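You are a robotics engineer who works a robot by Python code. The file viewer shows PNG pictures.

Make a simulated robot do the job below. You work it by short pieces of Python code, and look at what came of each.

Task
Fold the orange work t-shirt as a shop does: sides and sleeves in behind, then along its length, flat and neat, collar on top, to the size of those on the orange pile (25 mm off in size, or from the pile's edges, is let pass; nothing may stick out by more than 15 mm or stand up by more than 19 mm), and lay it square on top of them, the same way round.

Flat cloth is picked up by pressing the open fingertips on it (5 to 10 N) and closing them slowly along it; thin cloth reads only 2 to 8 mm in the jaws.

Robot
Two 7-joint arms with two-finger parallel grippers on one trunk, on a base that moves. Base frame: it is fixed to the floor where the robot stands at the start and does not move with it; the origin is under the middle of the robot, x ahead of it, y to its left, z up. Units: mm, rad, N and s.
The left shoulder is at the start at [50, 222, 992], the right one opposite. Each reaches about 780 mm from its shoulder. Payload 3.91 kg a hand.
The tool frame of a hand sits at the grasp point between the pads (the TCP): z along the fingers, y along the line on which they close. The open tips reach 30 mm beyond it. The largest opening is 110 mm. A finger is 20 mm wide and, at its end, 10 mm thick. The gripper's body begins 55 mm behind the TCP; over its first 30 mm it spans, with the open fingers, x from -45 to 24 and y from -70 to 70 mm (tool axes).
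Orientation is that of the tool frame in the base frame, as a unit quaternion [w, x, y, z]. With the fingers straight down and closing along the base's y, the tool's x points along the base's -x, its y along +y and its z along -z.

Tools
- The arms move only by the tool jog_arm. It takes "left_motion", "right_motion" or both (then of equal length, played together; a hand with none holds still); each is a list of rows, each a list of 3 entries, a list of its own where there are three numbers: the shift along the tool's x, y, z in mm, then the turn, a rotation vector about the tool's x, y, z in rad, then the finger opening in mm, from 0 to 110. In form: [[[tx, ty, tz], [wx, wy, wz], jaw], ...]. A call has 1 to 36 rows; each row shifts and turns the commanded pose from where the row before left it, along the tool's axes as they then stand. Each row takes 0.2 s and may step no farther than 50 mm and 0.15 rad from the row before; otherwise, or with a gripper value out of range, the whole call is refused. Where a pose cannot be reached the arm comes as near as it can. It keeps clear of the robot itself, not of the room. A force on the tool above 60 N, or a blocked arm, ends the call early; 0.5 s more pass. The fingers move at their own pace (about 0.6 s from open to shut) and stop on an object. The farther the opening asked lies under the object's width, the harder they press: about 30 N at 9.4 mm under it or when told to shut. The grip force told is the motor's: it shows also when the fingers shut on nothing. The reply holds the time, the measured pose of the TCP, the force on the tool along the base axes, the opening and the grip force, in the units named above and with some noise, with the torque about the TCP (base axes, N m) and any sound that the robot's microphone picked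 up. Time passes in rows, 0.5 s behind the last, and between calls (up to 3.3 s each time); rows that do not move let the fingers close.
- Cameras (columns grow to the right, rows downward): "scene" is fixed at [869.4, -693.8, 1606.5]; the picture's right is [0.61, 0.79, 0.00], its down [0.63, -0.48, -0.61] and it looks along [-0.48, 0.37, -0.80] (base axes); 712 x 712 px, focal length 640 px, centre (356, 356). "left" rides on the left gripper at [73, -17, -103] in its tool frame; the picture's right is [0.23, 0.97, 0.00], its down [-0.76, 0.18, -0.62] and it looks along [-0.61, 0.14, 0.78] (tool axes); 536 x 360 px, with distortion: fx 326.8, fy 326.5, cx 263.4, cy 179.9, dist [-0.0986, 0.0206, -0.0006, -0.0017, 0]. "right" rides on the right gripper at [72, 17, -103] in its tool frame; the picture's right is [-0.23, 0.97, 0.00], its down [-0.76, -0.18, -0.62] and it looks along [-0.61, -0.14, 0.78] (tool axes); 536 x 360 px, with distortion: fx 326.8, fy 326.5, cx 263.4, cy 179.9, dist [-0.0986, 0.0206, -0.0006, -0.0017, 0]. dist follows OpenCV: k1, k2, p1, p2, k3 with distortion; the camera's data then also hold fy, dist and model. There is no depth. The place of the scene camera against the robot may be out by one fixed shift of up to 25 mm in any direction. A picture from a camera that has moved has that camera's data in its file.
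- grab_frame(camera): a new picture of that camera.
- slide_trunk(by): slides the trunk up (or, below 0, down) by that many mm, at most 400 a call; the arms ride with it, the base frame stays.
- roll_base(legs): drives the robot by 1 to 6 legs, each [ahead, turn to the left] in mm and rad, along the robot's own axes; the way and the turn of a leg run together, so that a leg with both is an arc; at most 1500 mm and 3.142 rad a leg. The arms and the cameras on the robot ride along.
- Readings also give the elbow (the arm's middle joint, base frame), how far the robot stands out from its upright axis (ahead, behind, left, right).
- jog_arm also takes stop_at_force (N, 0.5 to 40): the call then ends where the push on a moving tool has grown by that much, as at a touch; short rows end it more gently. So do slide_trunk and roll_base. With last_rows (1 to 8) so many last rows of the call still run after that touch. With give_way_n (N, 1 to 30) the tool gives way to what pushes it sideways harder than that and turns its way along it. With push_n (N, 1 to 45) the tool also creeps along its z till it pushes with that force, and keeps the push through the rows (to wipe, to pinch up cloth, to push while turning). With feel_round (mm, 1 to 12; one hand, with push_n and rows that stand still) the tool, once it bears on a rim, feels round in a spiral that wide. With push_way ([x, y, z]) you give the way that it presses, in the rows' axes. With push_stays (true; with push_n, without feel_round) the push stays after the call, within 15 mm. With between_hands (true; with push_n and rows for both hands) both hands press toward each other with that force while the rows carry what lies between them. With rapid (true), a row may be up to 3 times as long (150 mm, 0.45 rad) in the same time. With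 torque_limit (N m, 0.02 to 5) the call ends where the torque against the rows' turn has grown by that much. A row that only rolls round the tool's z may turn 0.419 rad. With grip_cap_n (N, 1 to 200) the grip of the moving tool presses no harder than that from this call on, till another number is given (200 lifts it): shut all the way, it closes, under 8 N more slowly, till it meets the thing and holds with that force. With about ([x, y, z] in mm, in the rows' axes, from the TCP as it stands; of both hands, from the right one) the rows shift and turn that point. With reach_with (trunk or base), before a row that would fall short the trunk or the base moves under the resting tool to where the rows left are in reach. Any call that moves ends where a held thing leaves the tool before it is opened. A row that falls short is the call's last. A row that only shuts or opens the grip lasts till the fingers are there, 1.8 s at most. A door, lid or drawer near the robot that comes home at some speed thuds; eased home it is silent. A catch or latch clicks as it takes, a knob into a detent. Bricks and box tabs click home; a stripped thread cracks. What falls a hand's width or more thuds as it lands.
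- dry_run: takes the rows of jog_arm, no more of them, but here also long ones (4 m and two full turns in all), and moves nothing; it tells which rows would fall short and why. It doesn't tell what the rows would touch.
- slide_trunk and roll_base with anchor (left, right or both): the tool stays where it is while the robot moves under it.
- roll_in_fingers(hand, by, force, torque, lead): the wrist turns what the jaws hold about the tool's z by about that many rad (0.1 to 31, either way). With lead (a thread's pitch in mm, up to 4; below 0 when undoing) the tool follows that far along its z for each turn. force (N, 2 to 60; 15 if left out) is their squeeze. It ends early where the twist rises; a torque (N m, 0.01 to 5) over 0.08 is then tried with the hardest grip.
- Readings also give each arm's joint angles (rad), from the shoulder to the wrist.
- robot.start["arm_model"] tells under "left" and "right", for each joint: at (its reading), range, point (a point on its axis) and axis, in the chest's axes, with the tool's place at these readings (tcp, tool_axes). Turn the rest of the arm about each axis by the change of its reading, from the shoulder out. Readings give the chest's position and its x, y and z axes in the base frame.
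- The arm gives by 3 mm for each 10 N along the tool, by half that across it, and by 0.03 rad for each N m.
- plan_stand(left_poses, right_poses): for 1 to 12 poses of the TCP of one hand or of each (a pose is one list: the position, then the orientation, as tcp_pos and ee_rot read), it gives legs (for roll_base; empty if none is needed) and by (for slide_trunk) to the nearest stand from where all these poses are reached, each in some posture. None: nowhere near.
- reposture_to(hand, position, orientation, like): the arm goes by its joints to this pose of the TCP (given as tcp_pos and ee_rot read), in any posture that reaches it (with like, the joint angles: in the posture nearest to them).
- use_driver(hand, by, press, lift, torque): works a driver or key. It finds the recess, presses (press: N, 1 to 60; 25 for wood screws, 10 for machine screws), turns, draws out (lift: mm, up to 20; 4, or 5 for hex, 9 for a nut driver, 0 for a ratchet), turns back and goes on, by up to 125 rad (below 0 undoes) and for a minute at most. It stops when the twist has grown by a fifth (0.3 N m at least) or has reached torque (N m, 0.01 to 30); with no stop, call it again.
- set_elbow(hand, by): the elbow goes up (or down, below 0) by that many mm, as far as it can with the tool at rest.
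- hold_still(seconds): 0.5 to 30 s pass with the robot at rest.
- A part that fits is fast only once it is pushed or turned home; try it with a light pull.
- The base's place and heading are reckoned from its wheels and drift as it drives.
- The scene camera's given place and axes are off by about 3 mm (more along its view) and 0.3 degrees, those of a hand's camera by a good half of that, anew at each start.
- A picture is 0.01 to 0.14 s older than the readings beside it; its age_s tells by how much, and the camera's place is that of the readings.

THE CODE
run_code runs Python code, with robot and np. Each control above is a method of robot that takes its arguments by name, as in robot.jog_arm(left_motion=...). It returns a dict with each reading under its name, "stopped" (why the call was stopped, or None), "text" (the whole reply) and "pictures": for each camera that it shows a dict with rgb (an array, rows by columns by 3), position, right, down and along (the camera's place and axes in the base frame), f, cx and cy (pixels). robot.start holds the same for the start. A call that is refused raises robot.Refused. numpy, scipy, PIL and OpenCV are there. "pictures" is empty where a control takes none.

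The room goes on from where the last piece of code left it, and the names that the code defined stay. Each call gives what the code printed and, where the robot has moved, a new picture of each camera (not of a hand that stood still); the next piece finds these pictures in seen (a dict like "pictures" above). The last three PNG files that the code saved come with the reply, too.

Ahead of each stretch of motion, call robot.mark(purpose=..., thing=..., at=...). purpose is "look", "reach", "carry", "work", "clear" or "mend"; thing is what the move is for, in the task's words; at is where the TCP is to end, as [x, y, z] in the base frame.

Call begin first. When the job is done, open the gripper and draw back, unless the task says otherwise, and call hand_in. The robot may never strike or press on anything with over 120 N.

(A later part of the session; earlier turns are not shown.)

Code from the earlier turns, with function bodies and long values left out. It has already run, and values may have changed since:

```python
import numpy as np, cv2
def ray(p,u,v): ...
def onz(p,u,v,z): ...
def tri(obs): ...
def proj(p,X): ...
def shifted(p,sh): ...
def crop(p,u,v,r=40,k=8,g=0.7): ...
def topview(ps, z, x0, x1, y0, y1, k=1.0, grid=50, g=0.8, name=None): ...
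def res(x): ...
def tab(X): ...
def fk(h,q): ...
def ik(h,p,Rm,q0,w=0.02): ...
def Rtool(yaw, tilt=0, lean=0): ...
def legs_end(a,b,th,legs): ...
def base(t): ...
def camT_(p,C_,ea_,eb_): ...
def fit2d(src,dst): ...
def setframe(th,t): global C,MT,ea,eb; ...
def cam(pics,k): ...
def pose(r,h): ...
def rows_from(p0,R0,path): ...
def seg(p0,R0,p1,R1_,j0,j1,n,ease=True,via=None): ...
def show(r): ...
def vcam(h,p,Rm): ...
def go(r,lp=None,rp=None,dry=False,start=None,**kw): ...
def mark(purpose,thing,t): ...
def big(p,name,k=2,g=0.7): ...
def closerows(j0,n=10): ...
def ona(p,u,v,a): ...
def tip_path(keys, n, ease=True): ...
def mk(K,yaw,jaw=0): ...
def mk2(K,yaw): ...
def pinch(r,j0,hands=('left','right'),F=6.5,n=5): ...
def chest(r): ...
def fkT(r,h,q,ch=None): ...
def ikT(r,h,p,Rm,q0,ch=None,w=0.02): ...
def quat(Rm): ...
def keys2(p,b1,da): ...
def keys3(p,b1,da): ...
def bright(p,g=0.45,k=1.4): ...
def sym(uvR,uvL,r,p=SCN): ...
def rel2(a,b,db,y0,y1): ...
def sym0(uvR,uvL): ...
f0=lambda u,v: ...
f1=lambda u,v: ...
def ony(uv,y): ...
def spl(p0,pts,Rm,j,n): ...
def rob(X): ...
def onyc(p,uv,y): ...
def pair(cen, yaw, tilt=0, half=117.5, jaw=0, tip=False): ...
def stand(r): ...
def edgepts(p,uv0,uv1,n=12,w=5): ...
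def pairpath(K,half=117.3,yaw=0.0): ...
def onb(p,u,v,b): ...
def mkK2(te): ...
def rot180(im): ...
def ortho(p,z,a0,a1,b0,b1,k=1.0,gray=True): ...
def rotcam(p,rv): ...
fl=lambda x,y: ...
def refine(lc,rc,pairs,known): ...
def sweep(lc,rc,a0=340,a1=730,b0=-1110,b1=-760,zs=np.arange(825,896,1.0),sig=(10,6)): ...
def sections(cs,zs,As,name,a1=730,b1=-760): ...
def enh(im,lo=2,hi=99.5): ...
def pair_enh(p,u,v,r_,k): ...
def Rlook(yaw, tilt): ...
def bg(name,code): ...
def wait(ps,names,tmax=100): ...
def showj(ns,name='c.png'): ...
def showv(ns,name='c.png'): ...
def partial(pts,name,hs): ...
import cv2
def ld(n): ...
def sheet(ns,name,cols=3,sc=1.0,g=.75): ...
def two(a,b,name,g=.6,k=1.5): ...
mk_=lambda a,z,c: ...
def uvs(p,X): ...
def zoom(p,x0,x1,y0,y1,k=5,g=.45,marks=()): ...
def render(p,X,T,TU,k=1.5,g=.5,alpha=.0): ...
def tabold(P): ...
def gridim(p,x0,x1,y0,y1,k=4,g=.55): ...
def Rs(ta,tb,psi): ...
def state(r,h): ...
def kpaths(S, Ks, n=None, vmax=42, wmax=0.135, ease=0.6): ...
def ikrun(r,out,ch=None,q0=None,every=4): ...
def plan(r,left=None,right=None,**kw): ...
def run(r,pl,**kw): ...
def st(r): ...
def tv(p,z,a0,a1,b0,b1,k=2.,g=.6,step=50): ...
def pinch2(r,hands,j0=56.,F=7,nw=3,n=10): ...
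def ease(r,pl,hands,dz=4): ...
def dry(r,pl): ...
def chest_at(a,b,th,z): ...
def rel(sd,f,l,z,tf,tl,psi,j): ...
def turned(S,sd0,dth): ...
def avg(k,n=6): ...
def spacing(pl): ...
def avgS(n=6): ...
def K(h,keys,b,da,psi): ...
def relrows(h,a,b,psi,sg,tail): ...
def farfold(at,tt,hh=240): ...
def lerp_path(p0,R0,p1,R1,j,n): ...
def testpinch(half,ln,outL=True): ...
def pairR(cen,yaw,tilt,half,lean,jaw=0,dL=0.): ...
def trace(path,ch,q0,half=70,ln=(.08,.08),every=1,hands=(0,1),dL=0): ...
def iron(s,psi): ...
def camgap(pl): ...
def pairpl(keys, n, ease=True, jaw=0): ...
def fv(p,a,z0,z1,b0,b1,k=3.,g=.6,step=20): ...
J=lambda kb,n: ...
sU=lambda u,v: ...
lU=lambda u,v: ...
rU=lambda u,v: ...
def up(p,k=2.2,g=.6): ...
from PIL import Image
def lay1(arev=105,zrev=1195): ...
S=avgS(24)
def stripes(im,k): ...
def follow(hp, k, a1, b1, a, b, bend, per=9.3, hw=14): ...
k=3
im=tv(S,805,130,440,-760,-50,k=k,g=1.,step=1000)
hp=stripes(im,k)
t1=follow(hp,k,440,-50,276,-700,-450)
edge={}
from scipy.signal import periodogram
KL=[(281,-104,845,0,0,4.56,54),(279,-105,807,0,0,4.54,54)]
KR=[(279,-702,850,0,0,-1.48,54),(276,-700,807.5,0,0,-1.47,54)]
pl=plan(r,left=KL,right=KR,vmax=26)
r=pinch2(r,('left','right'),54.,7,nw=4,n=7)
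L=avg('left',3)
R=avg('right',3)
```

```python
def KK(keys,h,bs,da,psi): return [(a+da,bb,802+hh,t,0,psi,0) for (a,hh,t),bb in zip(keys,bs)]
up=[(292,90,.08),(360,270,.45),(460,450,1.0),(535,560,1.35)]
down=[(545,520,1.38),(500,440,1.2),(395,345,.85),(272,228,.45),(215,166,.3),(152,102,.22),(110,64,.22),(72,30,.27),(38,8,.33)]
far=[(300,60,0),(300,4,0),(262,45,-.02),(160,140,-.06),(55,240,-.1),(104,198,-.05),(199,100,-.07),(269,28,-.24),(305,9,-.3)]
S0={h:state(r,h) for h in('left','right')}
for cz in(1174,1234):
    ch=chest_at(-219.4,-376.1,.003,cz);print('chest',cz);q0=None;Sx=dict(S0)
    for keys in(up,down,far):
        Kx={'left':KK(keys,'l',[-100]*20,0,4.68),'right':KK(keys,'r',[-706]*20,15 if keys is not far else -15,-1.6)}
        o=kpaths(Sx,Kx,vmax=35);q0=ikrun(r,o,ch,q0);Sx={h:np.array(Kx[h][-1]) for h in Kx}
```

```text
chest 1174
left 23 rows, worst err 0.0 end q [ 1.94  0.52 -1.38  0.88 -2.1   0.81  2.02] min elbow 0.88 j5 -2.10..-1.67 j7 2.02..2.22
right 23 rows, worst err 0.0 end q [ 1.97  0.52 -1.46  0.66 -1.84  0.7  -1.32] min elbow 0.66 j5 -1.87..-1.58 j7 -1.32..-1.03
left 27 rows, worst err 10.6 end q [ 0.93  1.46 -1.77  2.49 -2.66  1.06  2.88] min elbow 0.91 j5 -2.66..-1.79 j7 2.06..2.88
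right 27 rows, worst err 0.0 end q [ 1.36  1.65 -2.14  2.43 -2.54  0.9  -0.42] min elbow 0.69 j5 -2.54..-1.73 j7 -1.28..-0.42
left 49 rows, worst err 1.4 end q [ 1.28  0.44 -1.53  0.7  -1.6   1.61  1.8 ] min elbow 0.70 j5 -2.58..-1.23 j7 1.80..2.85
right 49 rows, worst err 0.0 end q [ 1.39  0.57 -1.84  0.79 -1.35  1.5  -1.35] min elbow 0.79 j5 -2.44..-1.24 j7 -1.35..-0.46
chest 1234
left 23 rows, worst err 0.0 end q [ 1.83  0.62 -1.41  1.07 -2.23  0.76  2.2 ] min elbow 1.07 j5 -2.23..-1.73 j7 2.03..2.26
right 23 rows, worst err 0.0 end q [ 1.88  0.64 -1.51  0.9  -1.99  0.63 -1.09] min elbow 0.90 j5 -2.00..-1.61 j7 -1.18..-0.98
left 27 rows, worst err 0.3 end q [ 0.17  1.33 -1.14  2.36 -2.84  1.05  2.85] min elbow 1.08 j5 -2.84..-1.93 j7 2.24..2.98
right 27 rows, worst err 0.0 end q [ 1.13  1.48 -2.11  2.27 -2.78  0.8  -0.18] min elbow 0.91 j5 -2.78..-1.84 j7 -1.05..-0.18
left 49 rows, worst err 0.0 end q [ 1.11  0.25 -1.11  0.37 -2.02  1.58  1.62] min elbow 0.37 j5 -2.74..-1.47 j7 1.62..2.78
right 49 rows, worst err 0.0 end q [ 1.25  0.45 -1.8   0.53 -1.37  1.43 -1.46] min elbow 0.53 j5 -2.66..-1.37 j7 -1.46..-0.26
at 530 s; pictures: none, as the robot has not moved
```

```python
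AE=60
up=[(292,90,.08),(360,270,.45),(462,450,1.0),(535,560,1.38)]
down=[(553,510,1.42),(505,430,1.2),(410,340,.85),(AE+234,228,.45),(AE+177,166,.3),(AE+114,102,.22),(AE+72,64,.22),(AE+34,30,.26),(AE,8,.31)]
far=[(315,60,0),(315,4,0),(262,45,-.02),(160,140,-.08),(55,236,-.14),(104,188,-.05),(199,90,-.07),(269,24,-.24),(292,9,-.3)]
ch=chest_at(-219.4,-376.1,.003,1174);q0=None;Sx=dict(S0)
for keys in(up,down,far):
    Kx={'left':KK(keys,'l',[-100]*20,0,4.66),'right':KK(keys,'r',[-706]*20,15 if keys is not far else -5,-1.57)}
    o=kpaths(Sx,Kx,vmax=35);q0=ikrun(r,o,ch,q0);Sx={h:np.array(Kx[h][-1]) for h in Kx}
KL=[(292,-104,892,.08,0,4.6,0),(360,-102,1072,.45,0,4.66,0),(462,-101,1252,1.0,0,4.68,0),(535,-101,1362,1.38,0,4.68,0)]
KR=[(292,-701.5,892,.08,0,-1.52,0),(364,-703,1072,.45,0,-1.55,0),(472,-704,1252,1.0,0,-1.56,0),(548,-704,1362,1.38,0,-1.56,0)]
pl=plan(r,left=KL,right=KR,vmax=36);pl=ease(r,pl,('left','right'));ikrun(r,pl[0]);print(spacing(pl));dry(r,pl)
```

```text
left 22 rows, worst err 0.0 end q [ 1.93  0.54 -1.38  0.92 -2.13  0.78  2.04] min elbow 0.92 j5 -2.13..-1.67 j7 2.04..2.20
right 22 rows, worst err 0.0 end q [ 1.96  0.54 -1.47  0.71 -1.87  0.67 -1.3 ] min elbow 0.71 j5 -1.89..-1.58 j7 -1.30..-1.06
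left 27 rows, worst err 0.0 end q [ 1.16  1.42 -1.93  2.47 -2.58  1.08  2.86] min elbow 0.92 j5 -2.58..-1.78 j7 2.08..2.86
right 27 rows, worst err 0.0 end q [ 1.36  1.58 -2.07  2.37 -2.44  0.92 -0.48] min elbow 0.72 j5 -2.44..-1.72 j7 -1.28..-0.48
left 48 rows, worst err 0.0 end q [ 1.34  0.5  -1.7   0.84 -1.46  1.54  1.84] min elbow 0.84 j5 -2.47..-1.20 j7 1.84..2.81
right 48 rows, worst err 0.0 end q [ 1.39  0.59 -1.83  0.82 -1.37  1.5  -1.36] min elbow 0.82 j5 -2.34..-1.24 j7 -1.36..-0.52
left 25 rows, worst err 0.0 end q [ 1.93  0.52 -1.38  0.89 -2.13  0.77  2.05] min elbow 0.89 j5 -2.13..-1.67 j7 2.03..2.19
right 25 rows, worst err 0.0 end q [ 1.96  0.55 -1.47  0.72 -1.89  0.67 -1.3 ] min elbow 0.72 j5 -1.90..-1.59 j7 -1.30..-1.05
[595, 595, 595, 596, 596, 597, 597, 598, 598, 599, 600, 600, 601, 601, 602, 602, 603, 603, 603, 603, 603, 603, 603, 603, 603]
every row is in reach
at 530 s; pictures: scene
```

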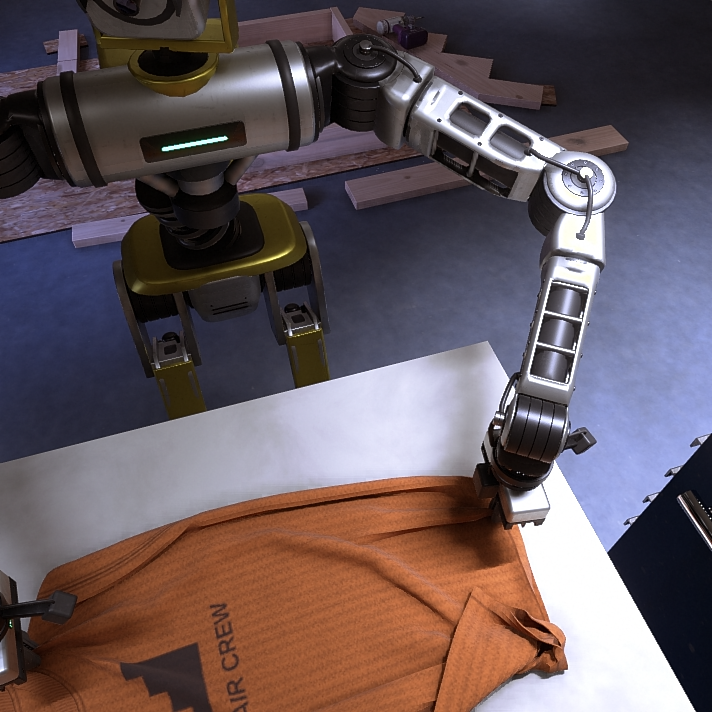

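```python
KL=[(286,-104,892,.08,0,4.6,0),(318,-102,1072,.42,0,4.66,0),(365,-101,1252,.95,0,4.68,0),(410,-101,1372,1.28,0,4.68,0)]
KR=[(286,-701.5,892,.08,0,-1.52,0),(322,-703,1072,.42,0,-1.55,0),(375,-704,1252,.95,0,-1.56,0),(423,-704,1372,1.28,0,-1.56,0)]
pl=plan(r,left=KL,right=KR,vmax=36);pl=ease(r,pl,('left','right'));ikrun(r,pl[0]);d=go(r,pl[0]['left'],pl[0]['right'],dry=True)
if 'every row' in d['text']:
    mark('work','near side and sleeve of the t-shirt (fold in behind)',(394,-704,1380))
    r=run(r,pl);r=robot.hold_still(seconds=.6);st(r)
    S=avgS(4);Image.fromarray(cv2.resize(np.clip(255*(S['rgb']/200)**.6,0,255).astype(np.uint8),None,fx=1.7,fy=1.7,interpolation=cv2.INTER_CUBIC)).save('s.png')
```

```text
left 24 rows, worst err 0.0 end q [ 2.02  0.83 -1.33  1.49 -2.1   1.15  2.24] min elbow 1.37 j5 -2.10..-1.68 j7 2.03..2.30
right 24 rows, worst err 0.0 end q [ 2.09  0.91 -1.45  1.39 -1.98  1.03 -1.01] min elbow 1.36 j5 -1.98..-1.60 j7 -1.17..-0.96
every row is in reach
left [ 412.72  -97.76 1367.33    1.28    0.      4.68    3.5 ] F [-1.2, 0.5, -0.6] grip 30.1 q [ 2.    0.84 -1.31  1.49 -2.11  1.15  2.24]
right [ 426.4  -701.58 1366.05    1.27   -0.01   -1.56    3.5 ] F [-1.1, 2.6, -2.2] grip 19.1 q [ 2.09  0.9  -1.46  1.4  -1.99  1.03 -1.  ]
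stand [-219.417 -376.133    0.003] chest z 1173.9 t 535.8 None
at 536 s; pictures: scene, right, left, s.png
```

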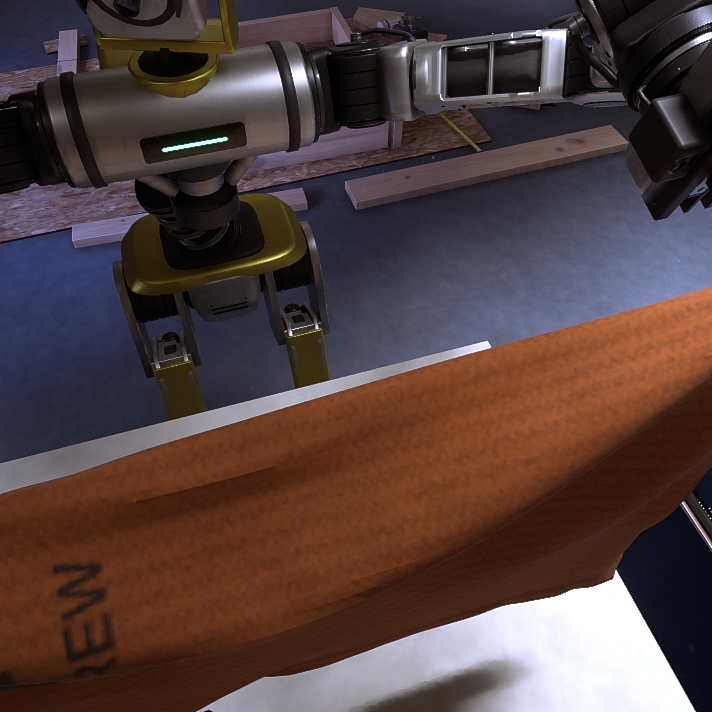

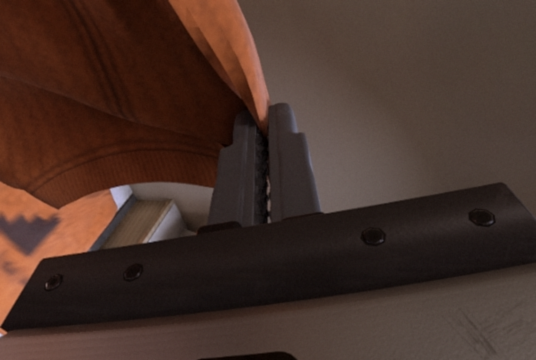

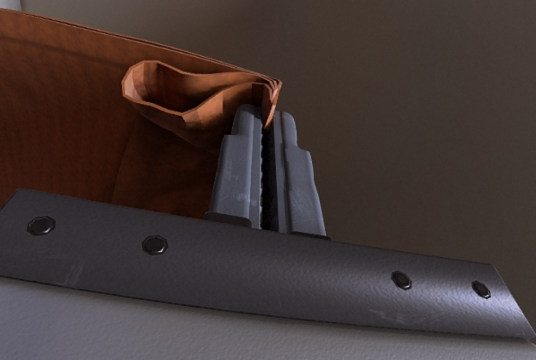

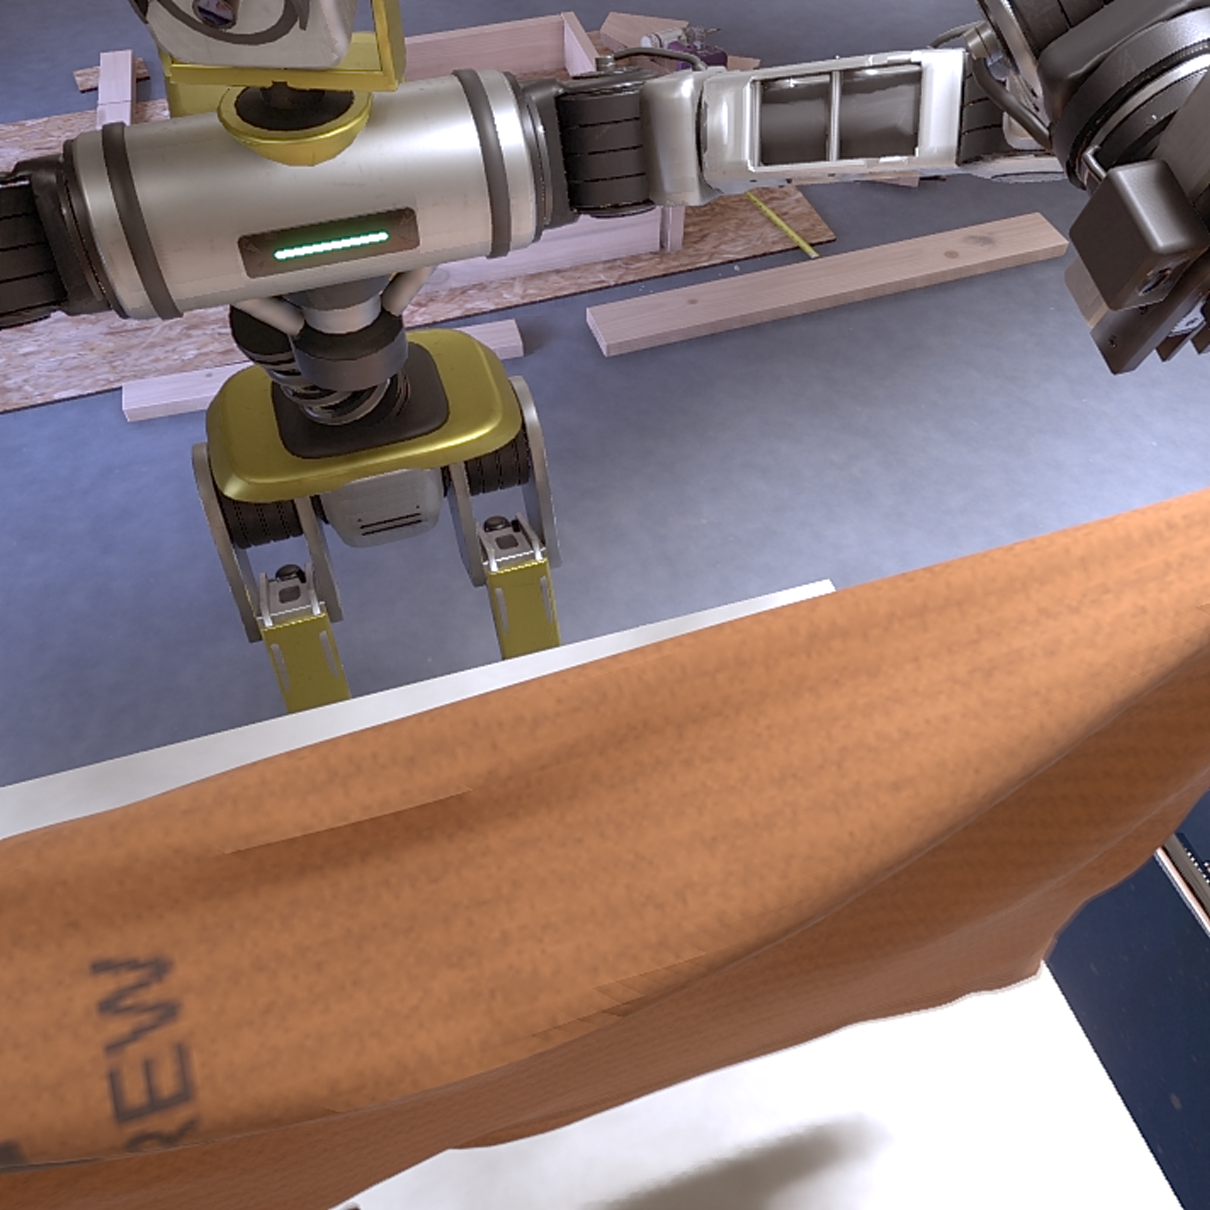

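```python
for nm,(u,v) in dict(Lhem=(613,575),seam=(480,607),arm=(265,677),rope=(400,375)).items():
    print(nm,[np.round(ona(S,u,v,a)) for a in(400,415,430)])
AE=60
keys=[(490,560,1.36),(556,520,1.42),(545,475,1.32),(500,425,1.17),(408,338,.85),(AE+234,228,.45)]
KL=KK(keys,'l',[-97,-96,-96,-96,-96,-96],0,4.68);KR=KK(keys,'r',[-705,-706,-706,-706,-706,-706],15,-1.56)
pl=plan(r,left=KL,right=KR,vmax=30);ikrun(r,pl[0]);print(spacing(pl));dry(r,pl)
```

```text
Lhem [array([400., -27., 848.]), array([415., -63., 924.]), array([430., -99., 999.])]
seam [array([ 400., -207.,  906.]), array([ 415., -225.,  976.]), array([ 430., -244., 1046.])]
arm [array([ 400., -438.,  910.]), array([ 415., -434.,  980.]), array([ 430., -429., 1049.])]
rope [array([ 400., -324., 1377.]), array([ 415., -331., 1400.]), array([ 430., -337., 1422.])]
left 24 rows, worst err 0.0 end q [ 1.66  1.07 -1.5   1.88 -1.81  1.39  2.36] min elbow 0.91 j5 -2.25..-1.81 j7 2.10..2.36
right 24 rows, worst err 0.0 end q [ 1.77  1.15 -1.64  1.78 -1.74  1.3  -0.92] min elbow 0.72 j5 -2.02..-1.74 j7 -1.26..-0.92
[605, 606, 607, 608, 608, 609, 610, 610, 610, 610, 610, 610, 610, 610, 610, 610, 610, 610, 610, 610, 610, 610, 610, 610]
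every row is in reach
at 537 s; pictures: scene
```

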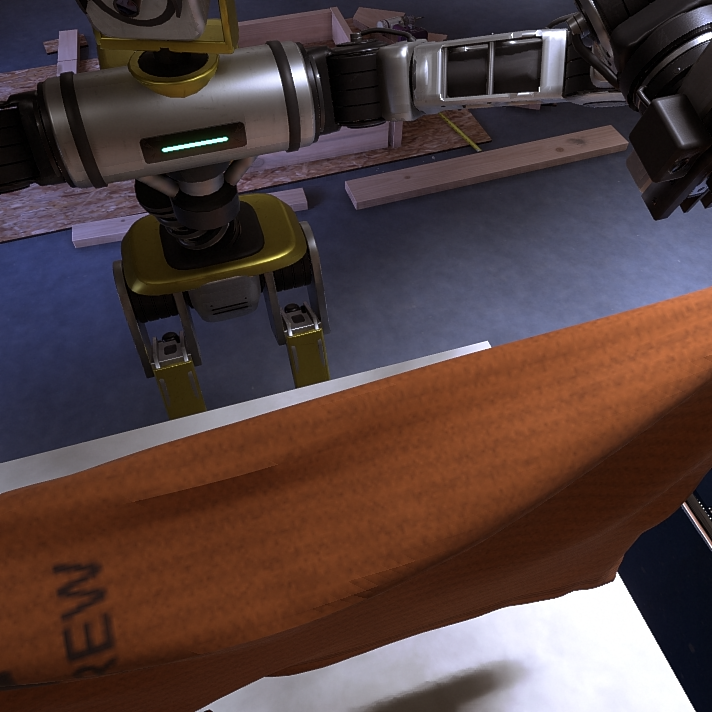

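```python
keys=[(490,556,1.38),(564,515,1.47),(552,478,1.38),(500,425,1.17),(410,338,.85),(AE+262,255,.52)]
KL=KK(keys,'l',[-97,-96,-96,-96,-96,-96],0,4.68);KR=KK(keys,'r',[-705,-706,-706,-706,-706,-706],12,-1.56)
pl=plan(r,left=KL,right=KR,vmax=30);ikrun(r,pl[0]);d=go(r,pl[0]['left'],pl[0]['right'],dry=True)
if 'every row' in d['text']:
    mark('work','near side and sleeve of the t-shirt (fold in behind)',(66,-704,838))
    r=run(r,pl);st(r)
    S=avgS(4);Image.fromarray(cv2.resize(np.clip(255*(S['rgb'][250:]/200)**.6,0,255).astype(np.uint8),None,fx=1.8,fy=1.8,interpolation=cv2.INTER_CUBIC)).save('s.png')
    L=avg('left',3);R=avg('right',3)
    Image.fromarray(np.vstack([cv2.resize(np.clip(255*(X['rgb']/170)**.6,0,255).astype(np.uint8),None,fx=1.8,fy=1.8,interpolation=cv2.INTER_CUBIC) for X in(L,R)])).save('s2.png')
```

```text
left 24 rows, worst err 0.0 end q [ 1.69  1.02 -1.48  1.8  -1.83  1.37  2.33] min elbow 0.89 j5 -2.32..-1.83 j7 2.16..2.33
right 24 rows, worst err 0.0 end q [ 1.8   1.1  -1.62  1.71 -1.75  1.28 -0.94] min elbow 0.72 j5 -2.06..-1.75 j7 -1.21..-0.94
every row is in reach
left [ 320.32  -97.29 1056.4     0.52   -0.      4.68    3.2 ] F [-0.9, 1.1, -1.6] grip 30.3 q [ 1.67  1.02 -1.46  1.81 -1.84  1.38  2.34]
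right [ 334.41 -706.37 1056.94    0.53    0.     -1.56    3.5 ] F [0.0, 0.6, -1.5] grip 18.8 q [ 1.77  1.11 -1.59  1.71 -1.77  1.29 -0.94]
stand [-219.417 -376.133    0.003] chest z 1173.6 t 541.8 None
at 543 s; pictures: scene, right, left, s.png, s2.png
```

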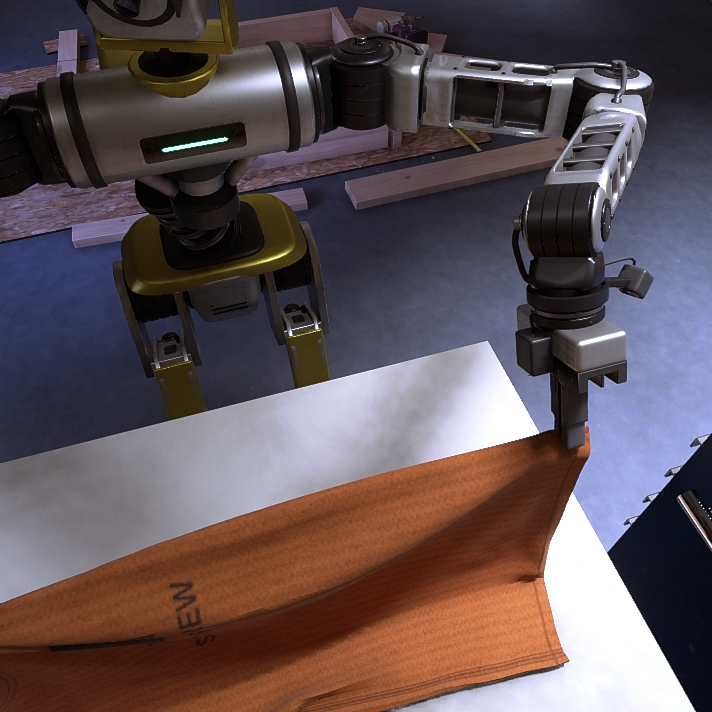

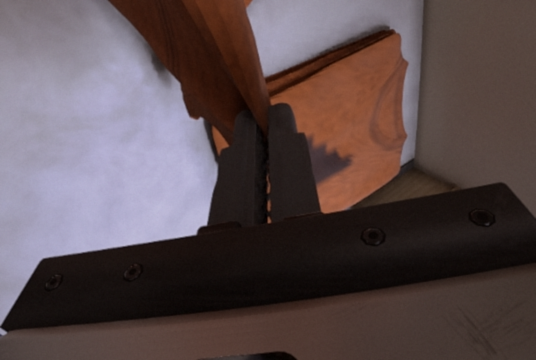

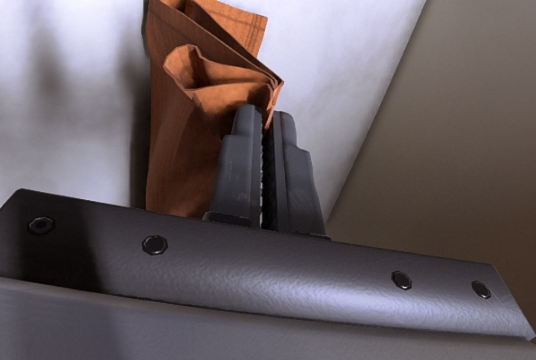

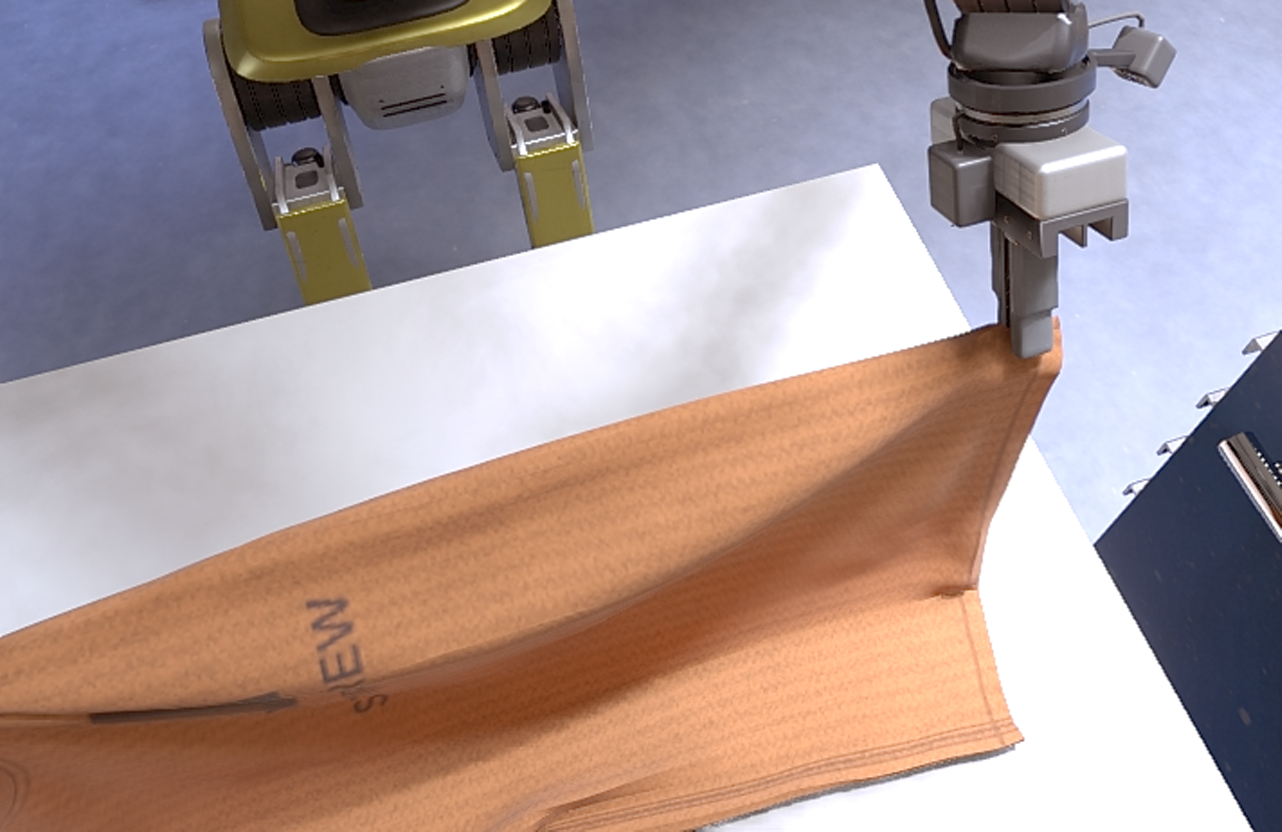

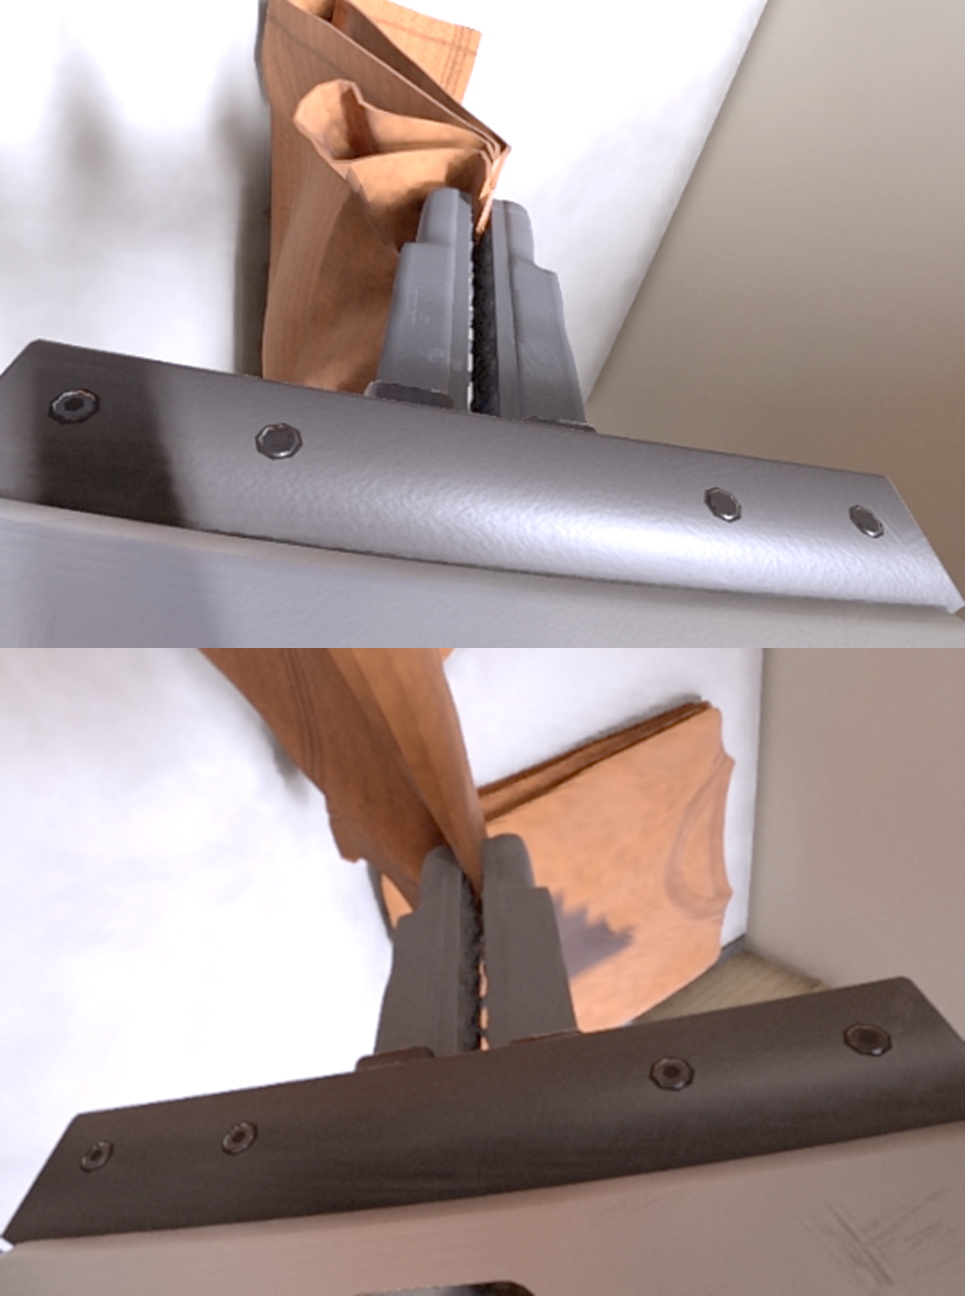

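```python
KL=[(316,-92.5,1052,.48,0,4.68,0)];KR=[(330,-710,1052,.48,0,-1.56,0)]
pl=plan(r,left=KL,right=KR,n=3)
for h in pl[0]: pl[0][h]+=[pl[0][h][-1]]*2
r=run(r,pl);st(r)
S=avgS(4);Image.fromarray(cv2.resize(np.clip(255*(S['rgb'][250:]/200)**.6,0,255).astype(np.uint8),None,fx=1.8,fy=1.8,interpolation=cv2.INTER_CUBIC)).save('s.png')
```

```text
left [ 316.52  -93.09 1052.84    0.48   -0.      4.68    3.2 ] F [-0.7, 0.1, -0.6] grip 30.4 q [ 1.67  1.02 -1.46  1.78 -1.8   1.41  2.31]
right [ 329.84 -709.26 1051.91    0.48    0.     -1.56    3.5 ] F [0.1, 1.6, -0.7] grip 18.5 q [ 1.77  1.1  -1.59  1.69 -1.73  1.32 -0.97]
stand [-219.417 -376.133    0.003] chest z 1173.6 t 544.3 None
at 545 s; pictures: scene, right, left, s.png
```

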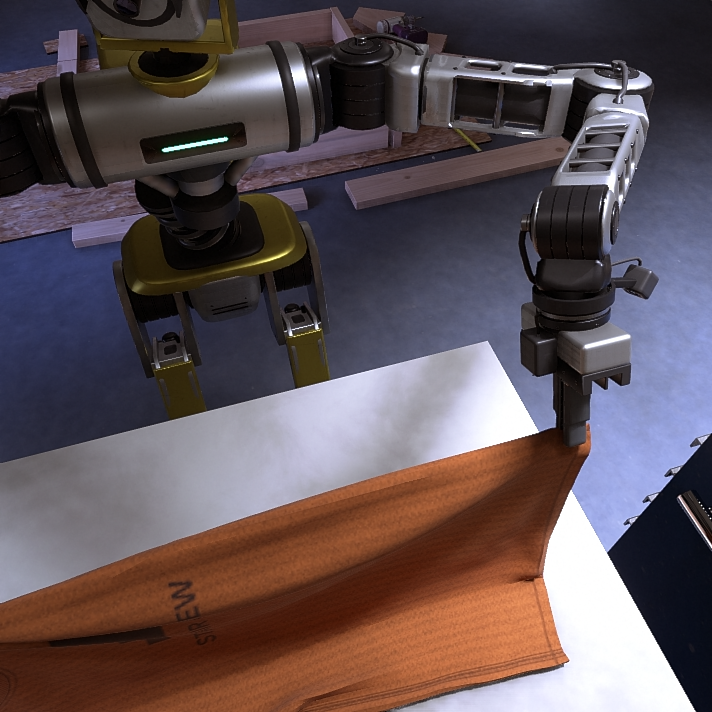

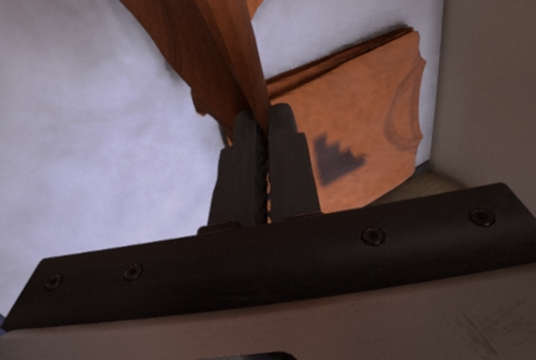

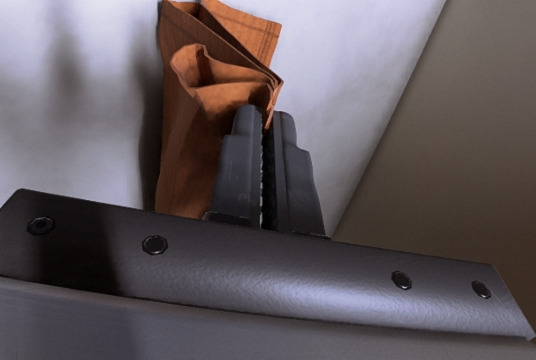

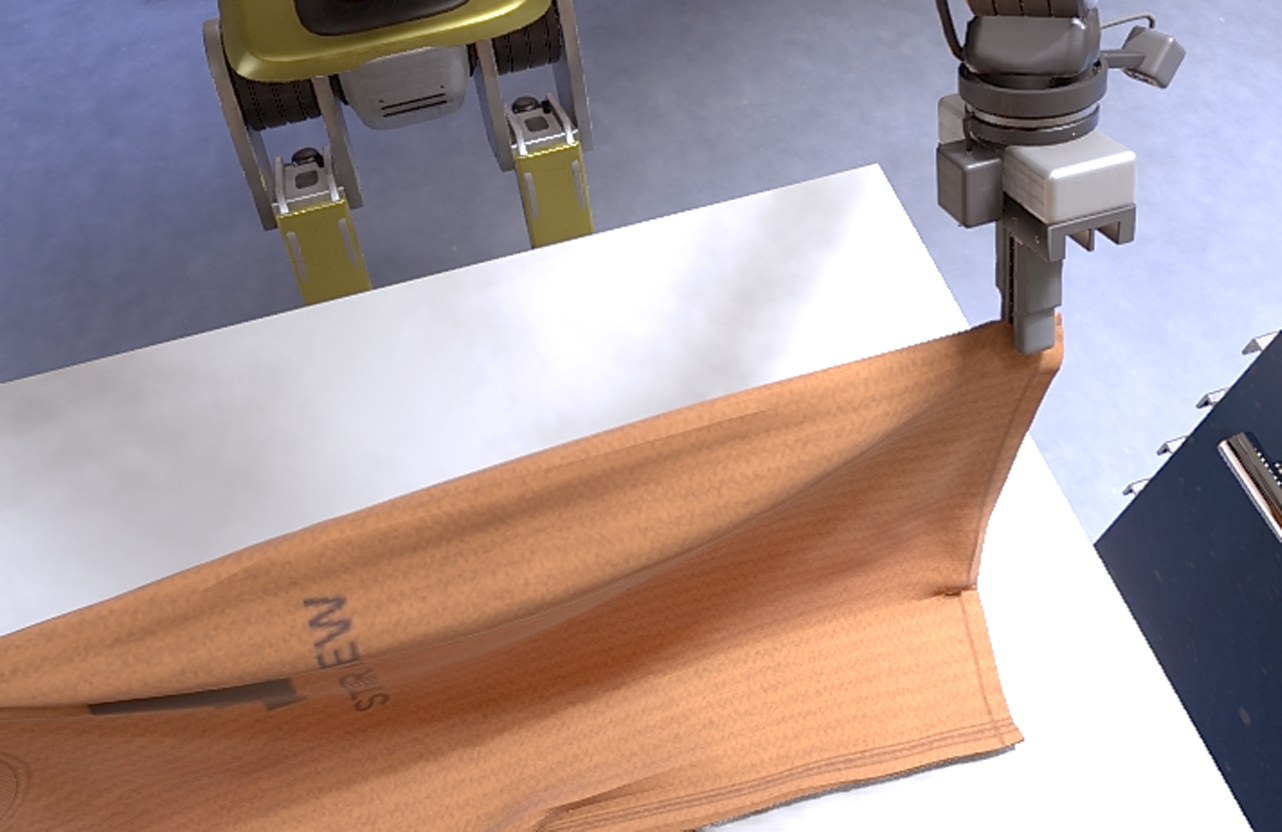

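```python
keys=[(AE+232,228,.42),(AE+175,166,.3),(AE+112,102,.22),(AE+71,64,.22),(AE+34,30,.26),(AE,8,.31)]
KL=KK(keys,'l',[-92.5,-92.5,-93,-94.5,-96,-98],0,4.68);KR=KK(keys,'r',[-710,-710,-709.5,-708,-706.5,-704.5],15,-1.56)
pl=plan(r,left=KL,right=KR,vmax=21);ikrun(r,pl[0]);d=go(r,pl[0]['left'],pl[0]['right'],dry=True)
if 'every row' in d['text']:
    r=run(r,pl);st(r)
    S=avgS(6);Image.fromarray(tv(S,806,-20,520,-760,0,k=1.7,g=.8)).save('s.png')
    L=avg('left',3);R=avg('right',3)
    Image.fromarray(np.vstack([cv2.resize(np.clip(255*(X['rgb']/170)**.6,0,255).astype(np.uint8),None,fx=1.8,fy=1.8,interpolation=cv2.INTER_CUBIC) for X in(L,R)])).save('s2.png')
```

```text
left 22 rows, worst err 0.0 end q [ 1.1   1.43 -1.87  2.46 -2.57  1.08  2.86] min elbow 1.80 j5 -2.57..-1.78 j7 2.31..2.86
right 22 rows, worst err 0.0 end q [ 1.29  1.58 -2.01  2.37 -2.44  0.93 -0.48] min elbow 1.70 j5 -2.44..-1.72 j7 -0.96..-0.48
every row is in reach
left [ 59.24 -96.81 811.73   0.31  -0.     4.67   3.2 ] F [-1.0, 1.3, 2.4] grip 30.3 q [ 1.07  1.44 -1.83  2.47 -2.57  1.08  2.84]
right [  73.91 -704.72  812.07    0.3    -0.     -1.55    3.5 ] F [2.2, -0.5, 1.9] grip 19.3 q [ 1.25  1.58 -1.96  2.38 -2.43  0.94 -0.49]
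stand [-219.417 -376.133    0.003] chest z 1174.4 t 549.8 None
at 551 s; pictures: scene, right, left, s.png, s2.png
```

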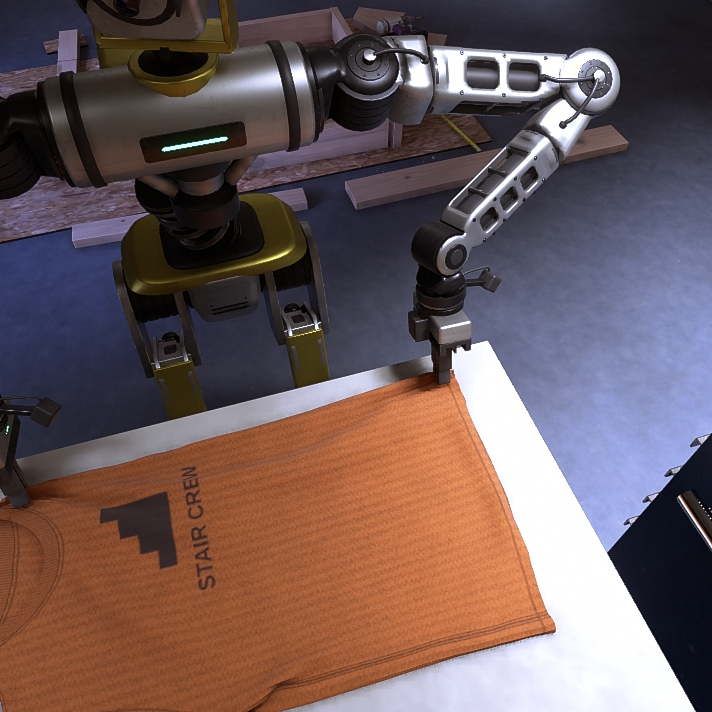

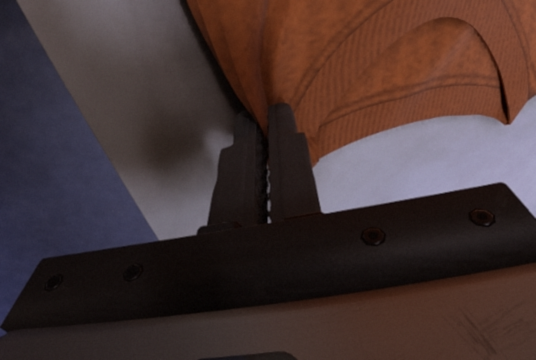

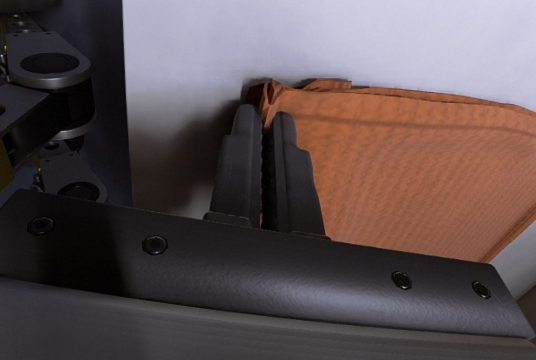

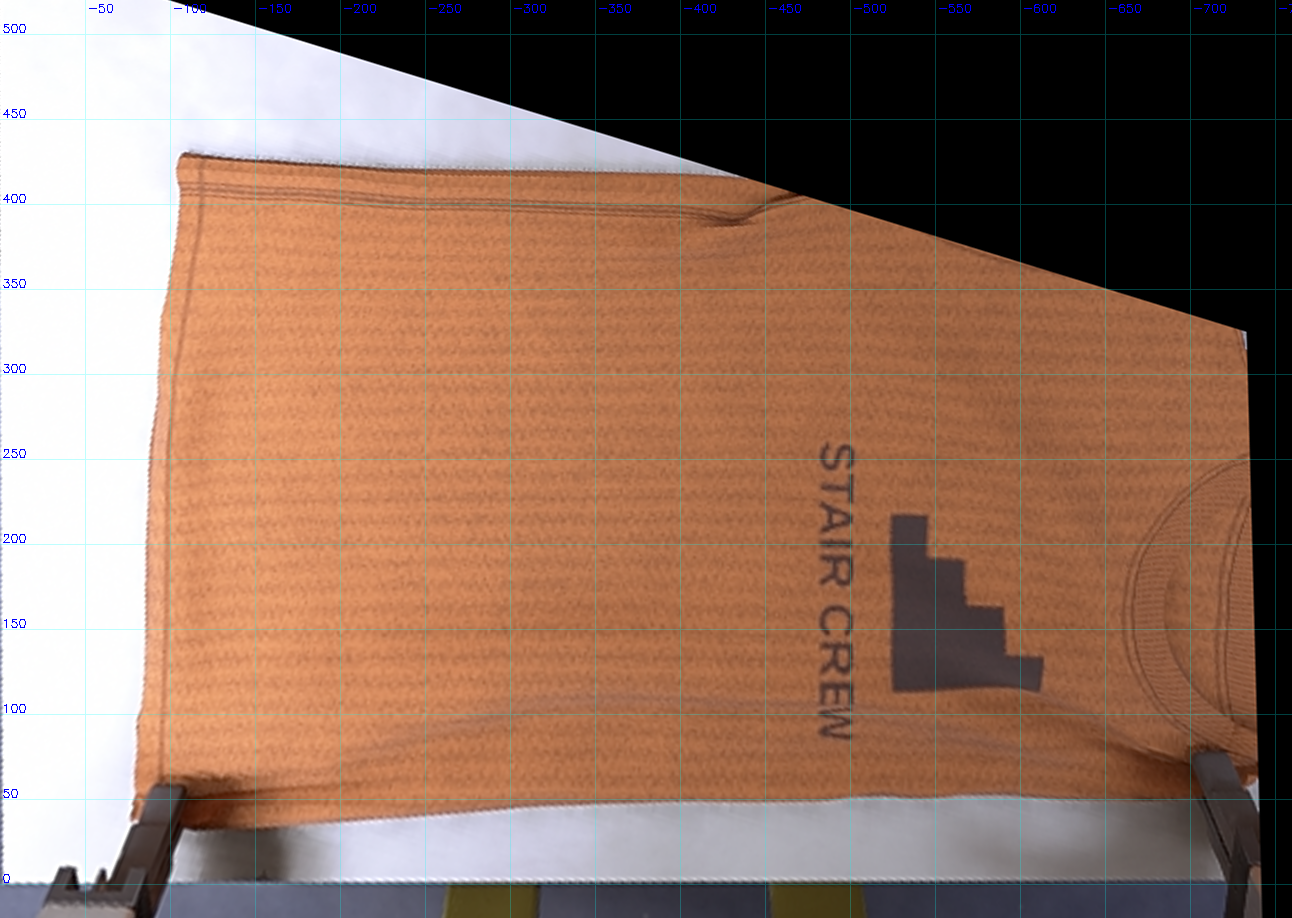

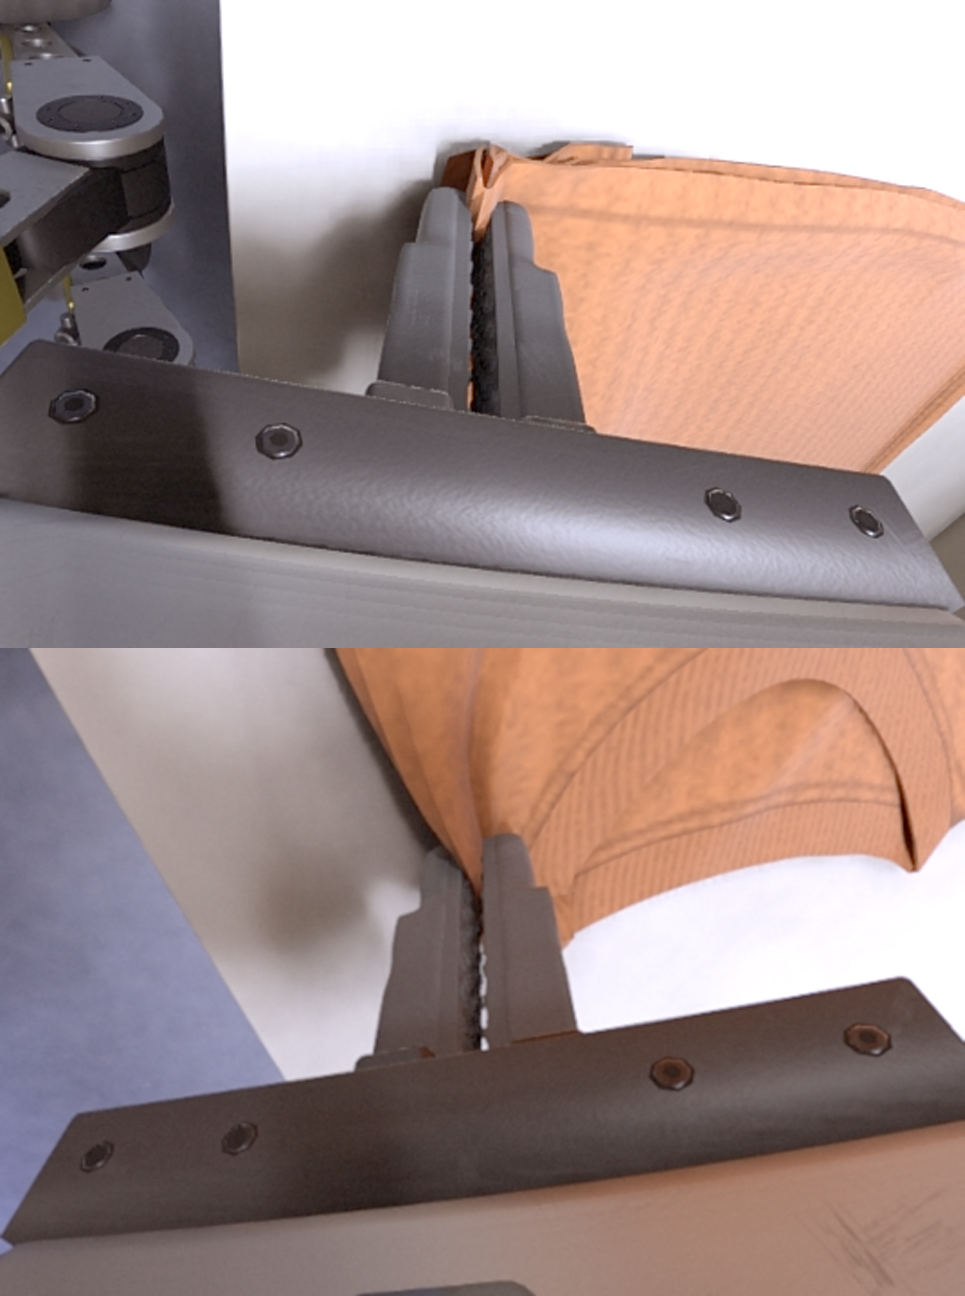

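```python
sl=state(r,'left');sr=state(r,'right')
ol,el=relrows('left',sl[0],sl[1],4.67,1,None);orr,er=relrows('right',sr[0],sr[1],-1.56,1,None)
KL=[(78,-98,862,.05,0,4.68,56),(195,-106,888,0,0,4.7,56),(305,-113,880,0,0,4.71,56)]
KR=[(92,-704,862,.05,0,-1.56,56),(190,-702,892,0,0,-1.57,56),(282,-700,895,0,0,-1.57,56)]
o=kpaths({'left':el,'right':er},{'left':KL,'right':KR},vmax=35)
pl=({'left':ol+o['left'],'right':orr+o['right']},{'left':KL,'right':KR})
q=ikrun(r,pl[0]);d=go(r,pl[0]['left'],pl[0]['right'],dry=True)
if 'every row' in d['text']:
    mark('reach','orange t-shirt (far fold line, at shoulder and hem)',(285,-708,833))
    r=run(r,pl);st(r)
    S=avgS(12);Image.fromarray(tv(S,806,-20,480,-760,0,k=1.7,g=.8)).save('s.png')
    R=avg('right');Image.fromarray(tv(R,805,20,480,-800,-560,k=2.6,g=.55,step=20)).save('s3.png')
    L=avg('left');Image.fromarray(tv(L,805,140,460,-220,-20,k=3,g=.55,step=20)).save('s2.png')
```

```text
left 16 rows, worst err 0.0 end q [ 1.41  0.74 -1.57  1.34 -1.66  1.44  2.17] min elbow 1.34 j5 -2.59..-1.66 j7 2.17..2.85
right 16 rows, worst err 0.0 end q [ 1.52  0.93 -1.69  1.44 -1.58  1.41 -1.05] min elbow 1.44 j5 -2.46..-1.58 j7 -1.05..-0.47
every row is in reach
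left [ 304.95 -112.16  878.2    -0.01   -0.      4.71   54.2 ] F [-1.1, 1.8, -0.5] grip 0.0 q [ 1.43  0.73 -1.61  1.33 -1.64  1.43  2.16]
right [ 281.66 -701.82  895.     -0.      0.     -1.57   54.5 ] F [-0.4, 0.1, -1.6] grip 0.1 q [ 1.55  0.93 -1.74  1.44 -1.56  1.38 -1.05]
stand [-219.417 -376.133    0.003] chest z 1175.3 t 554.2 None
at 554 s; pictures: scene, right, left, s.png, s3.png, s2.png
```

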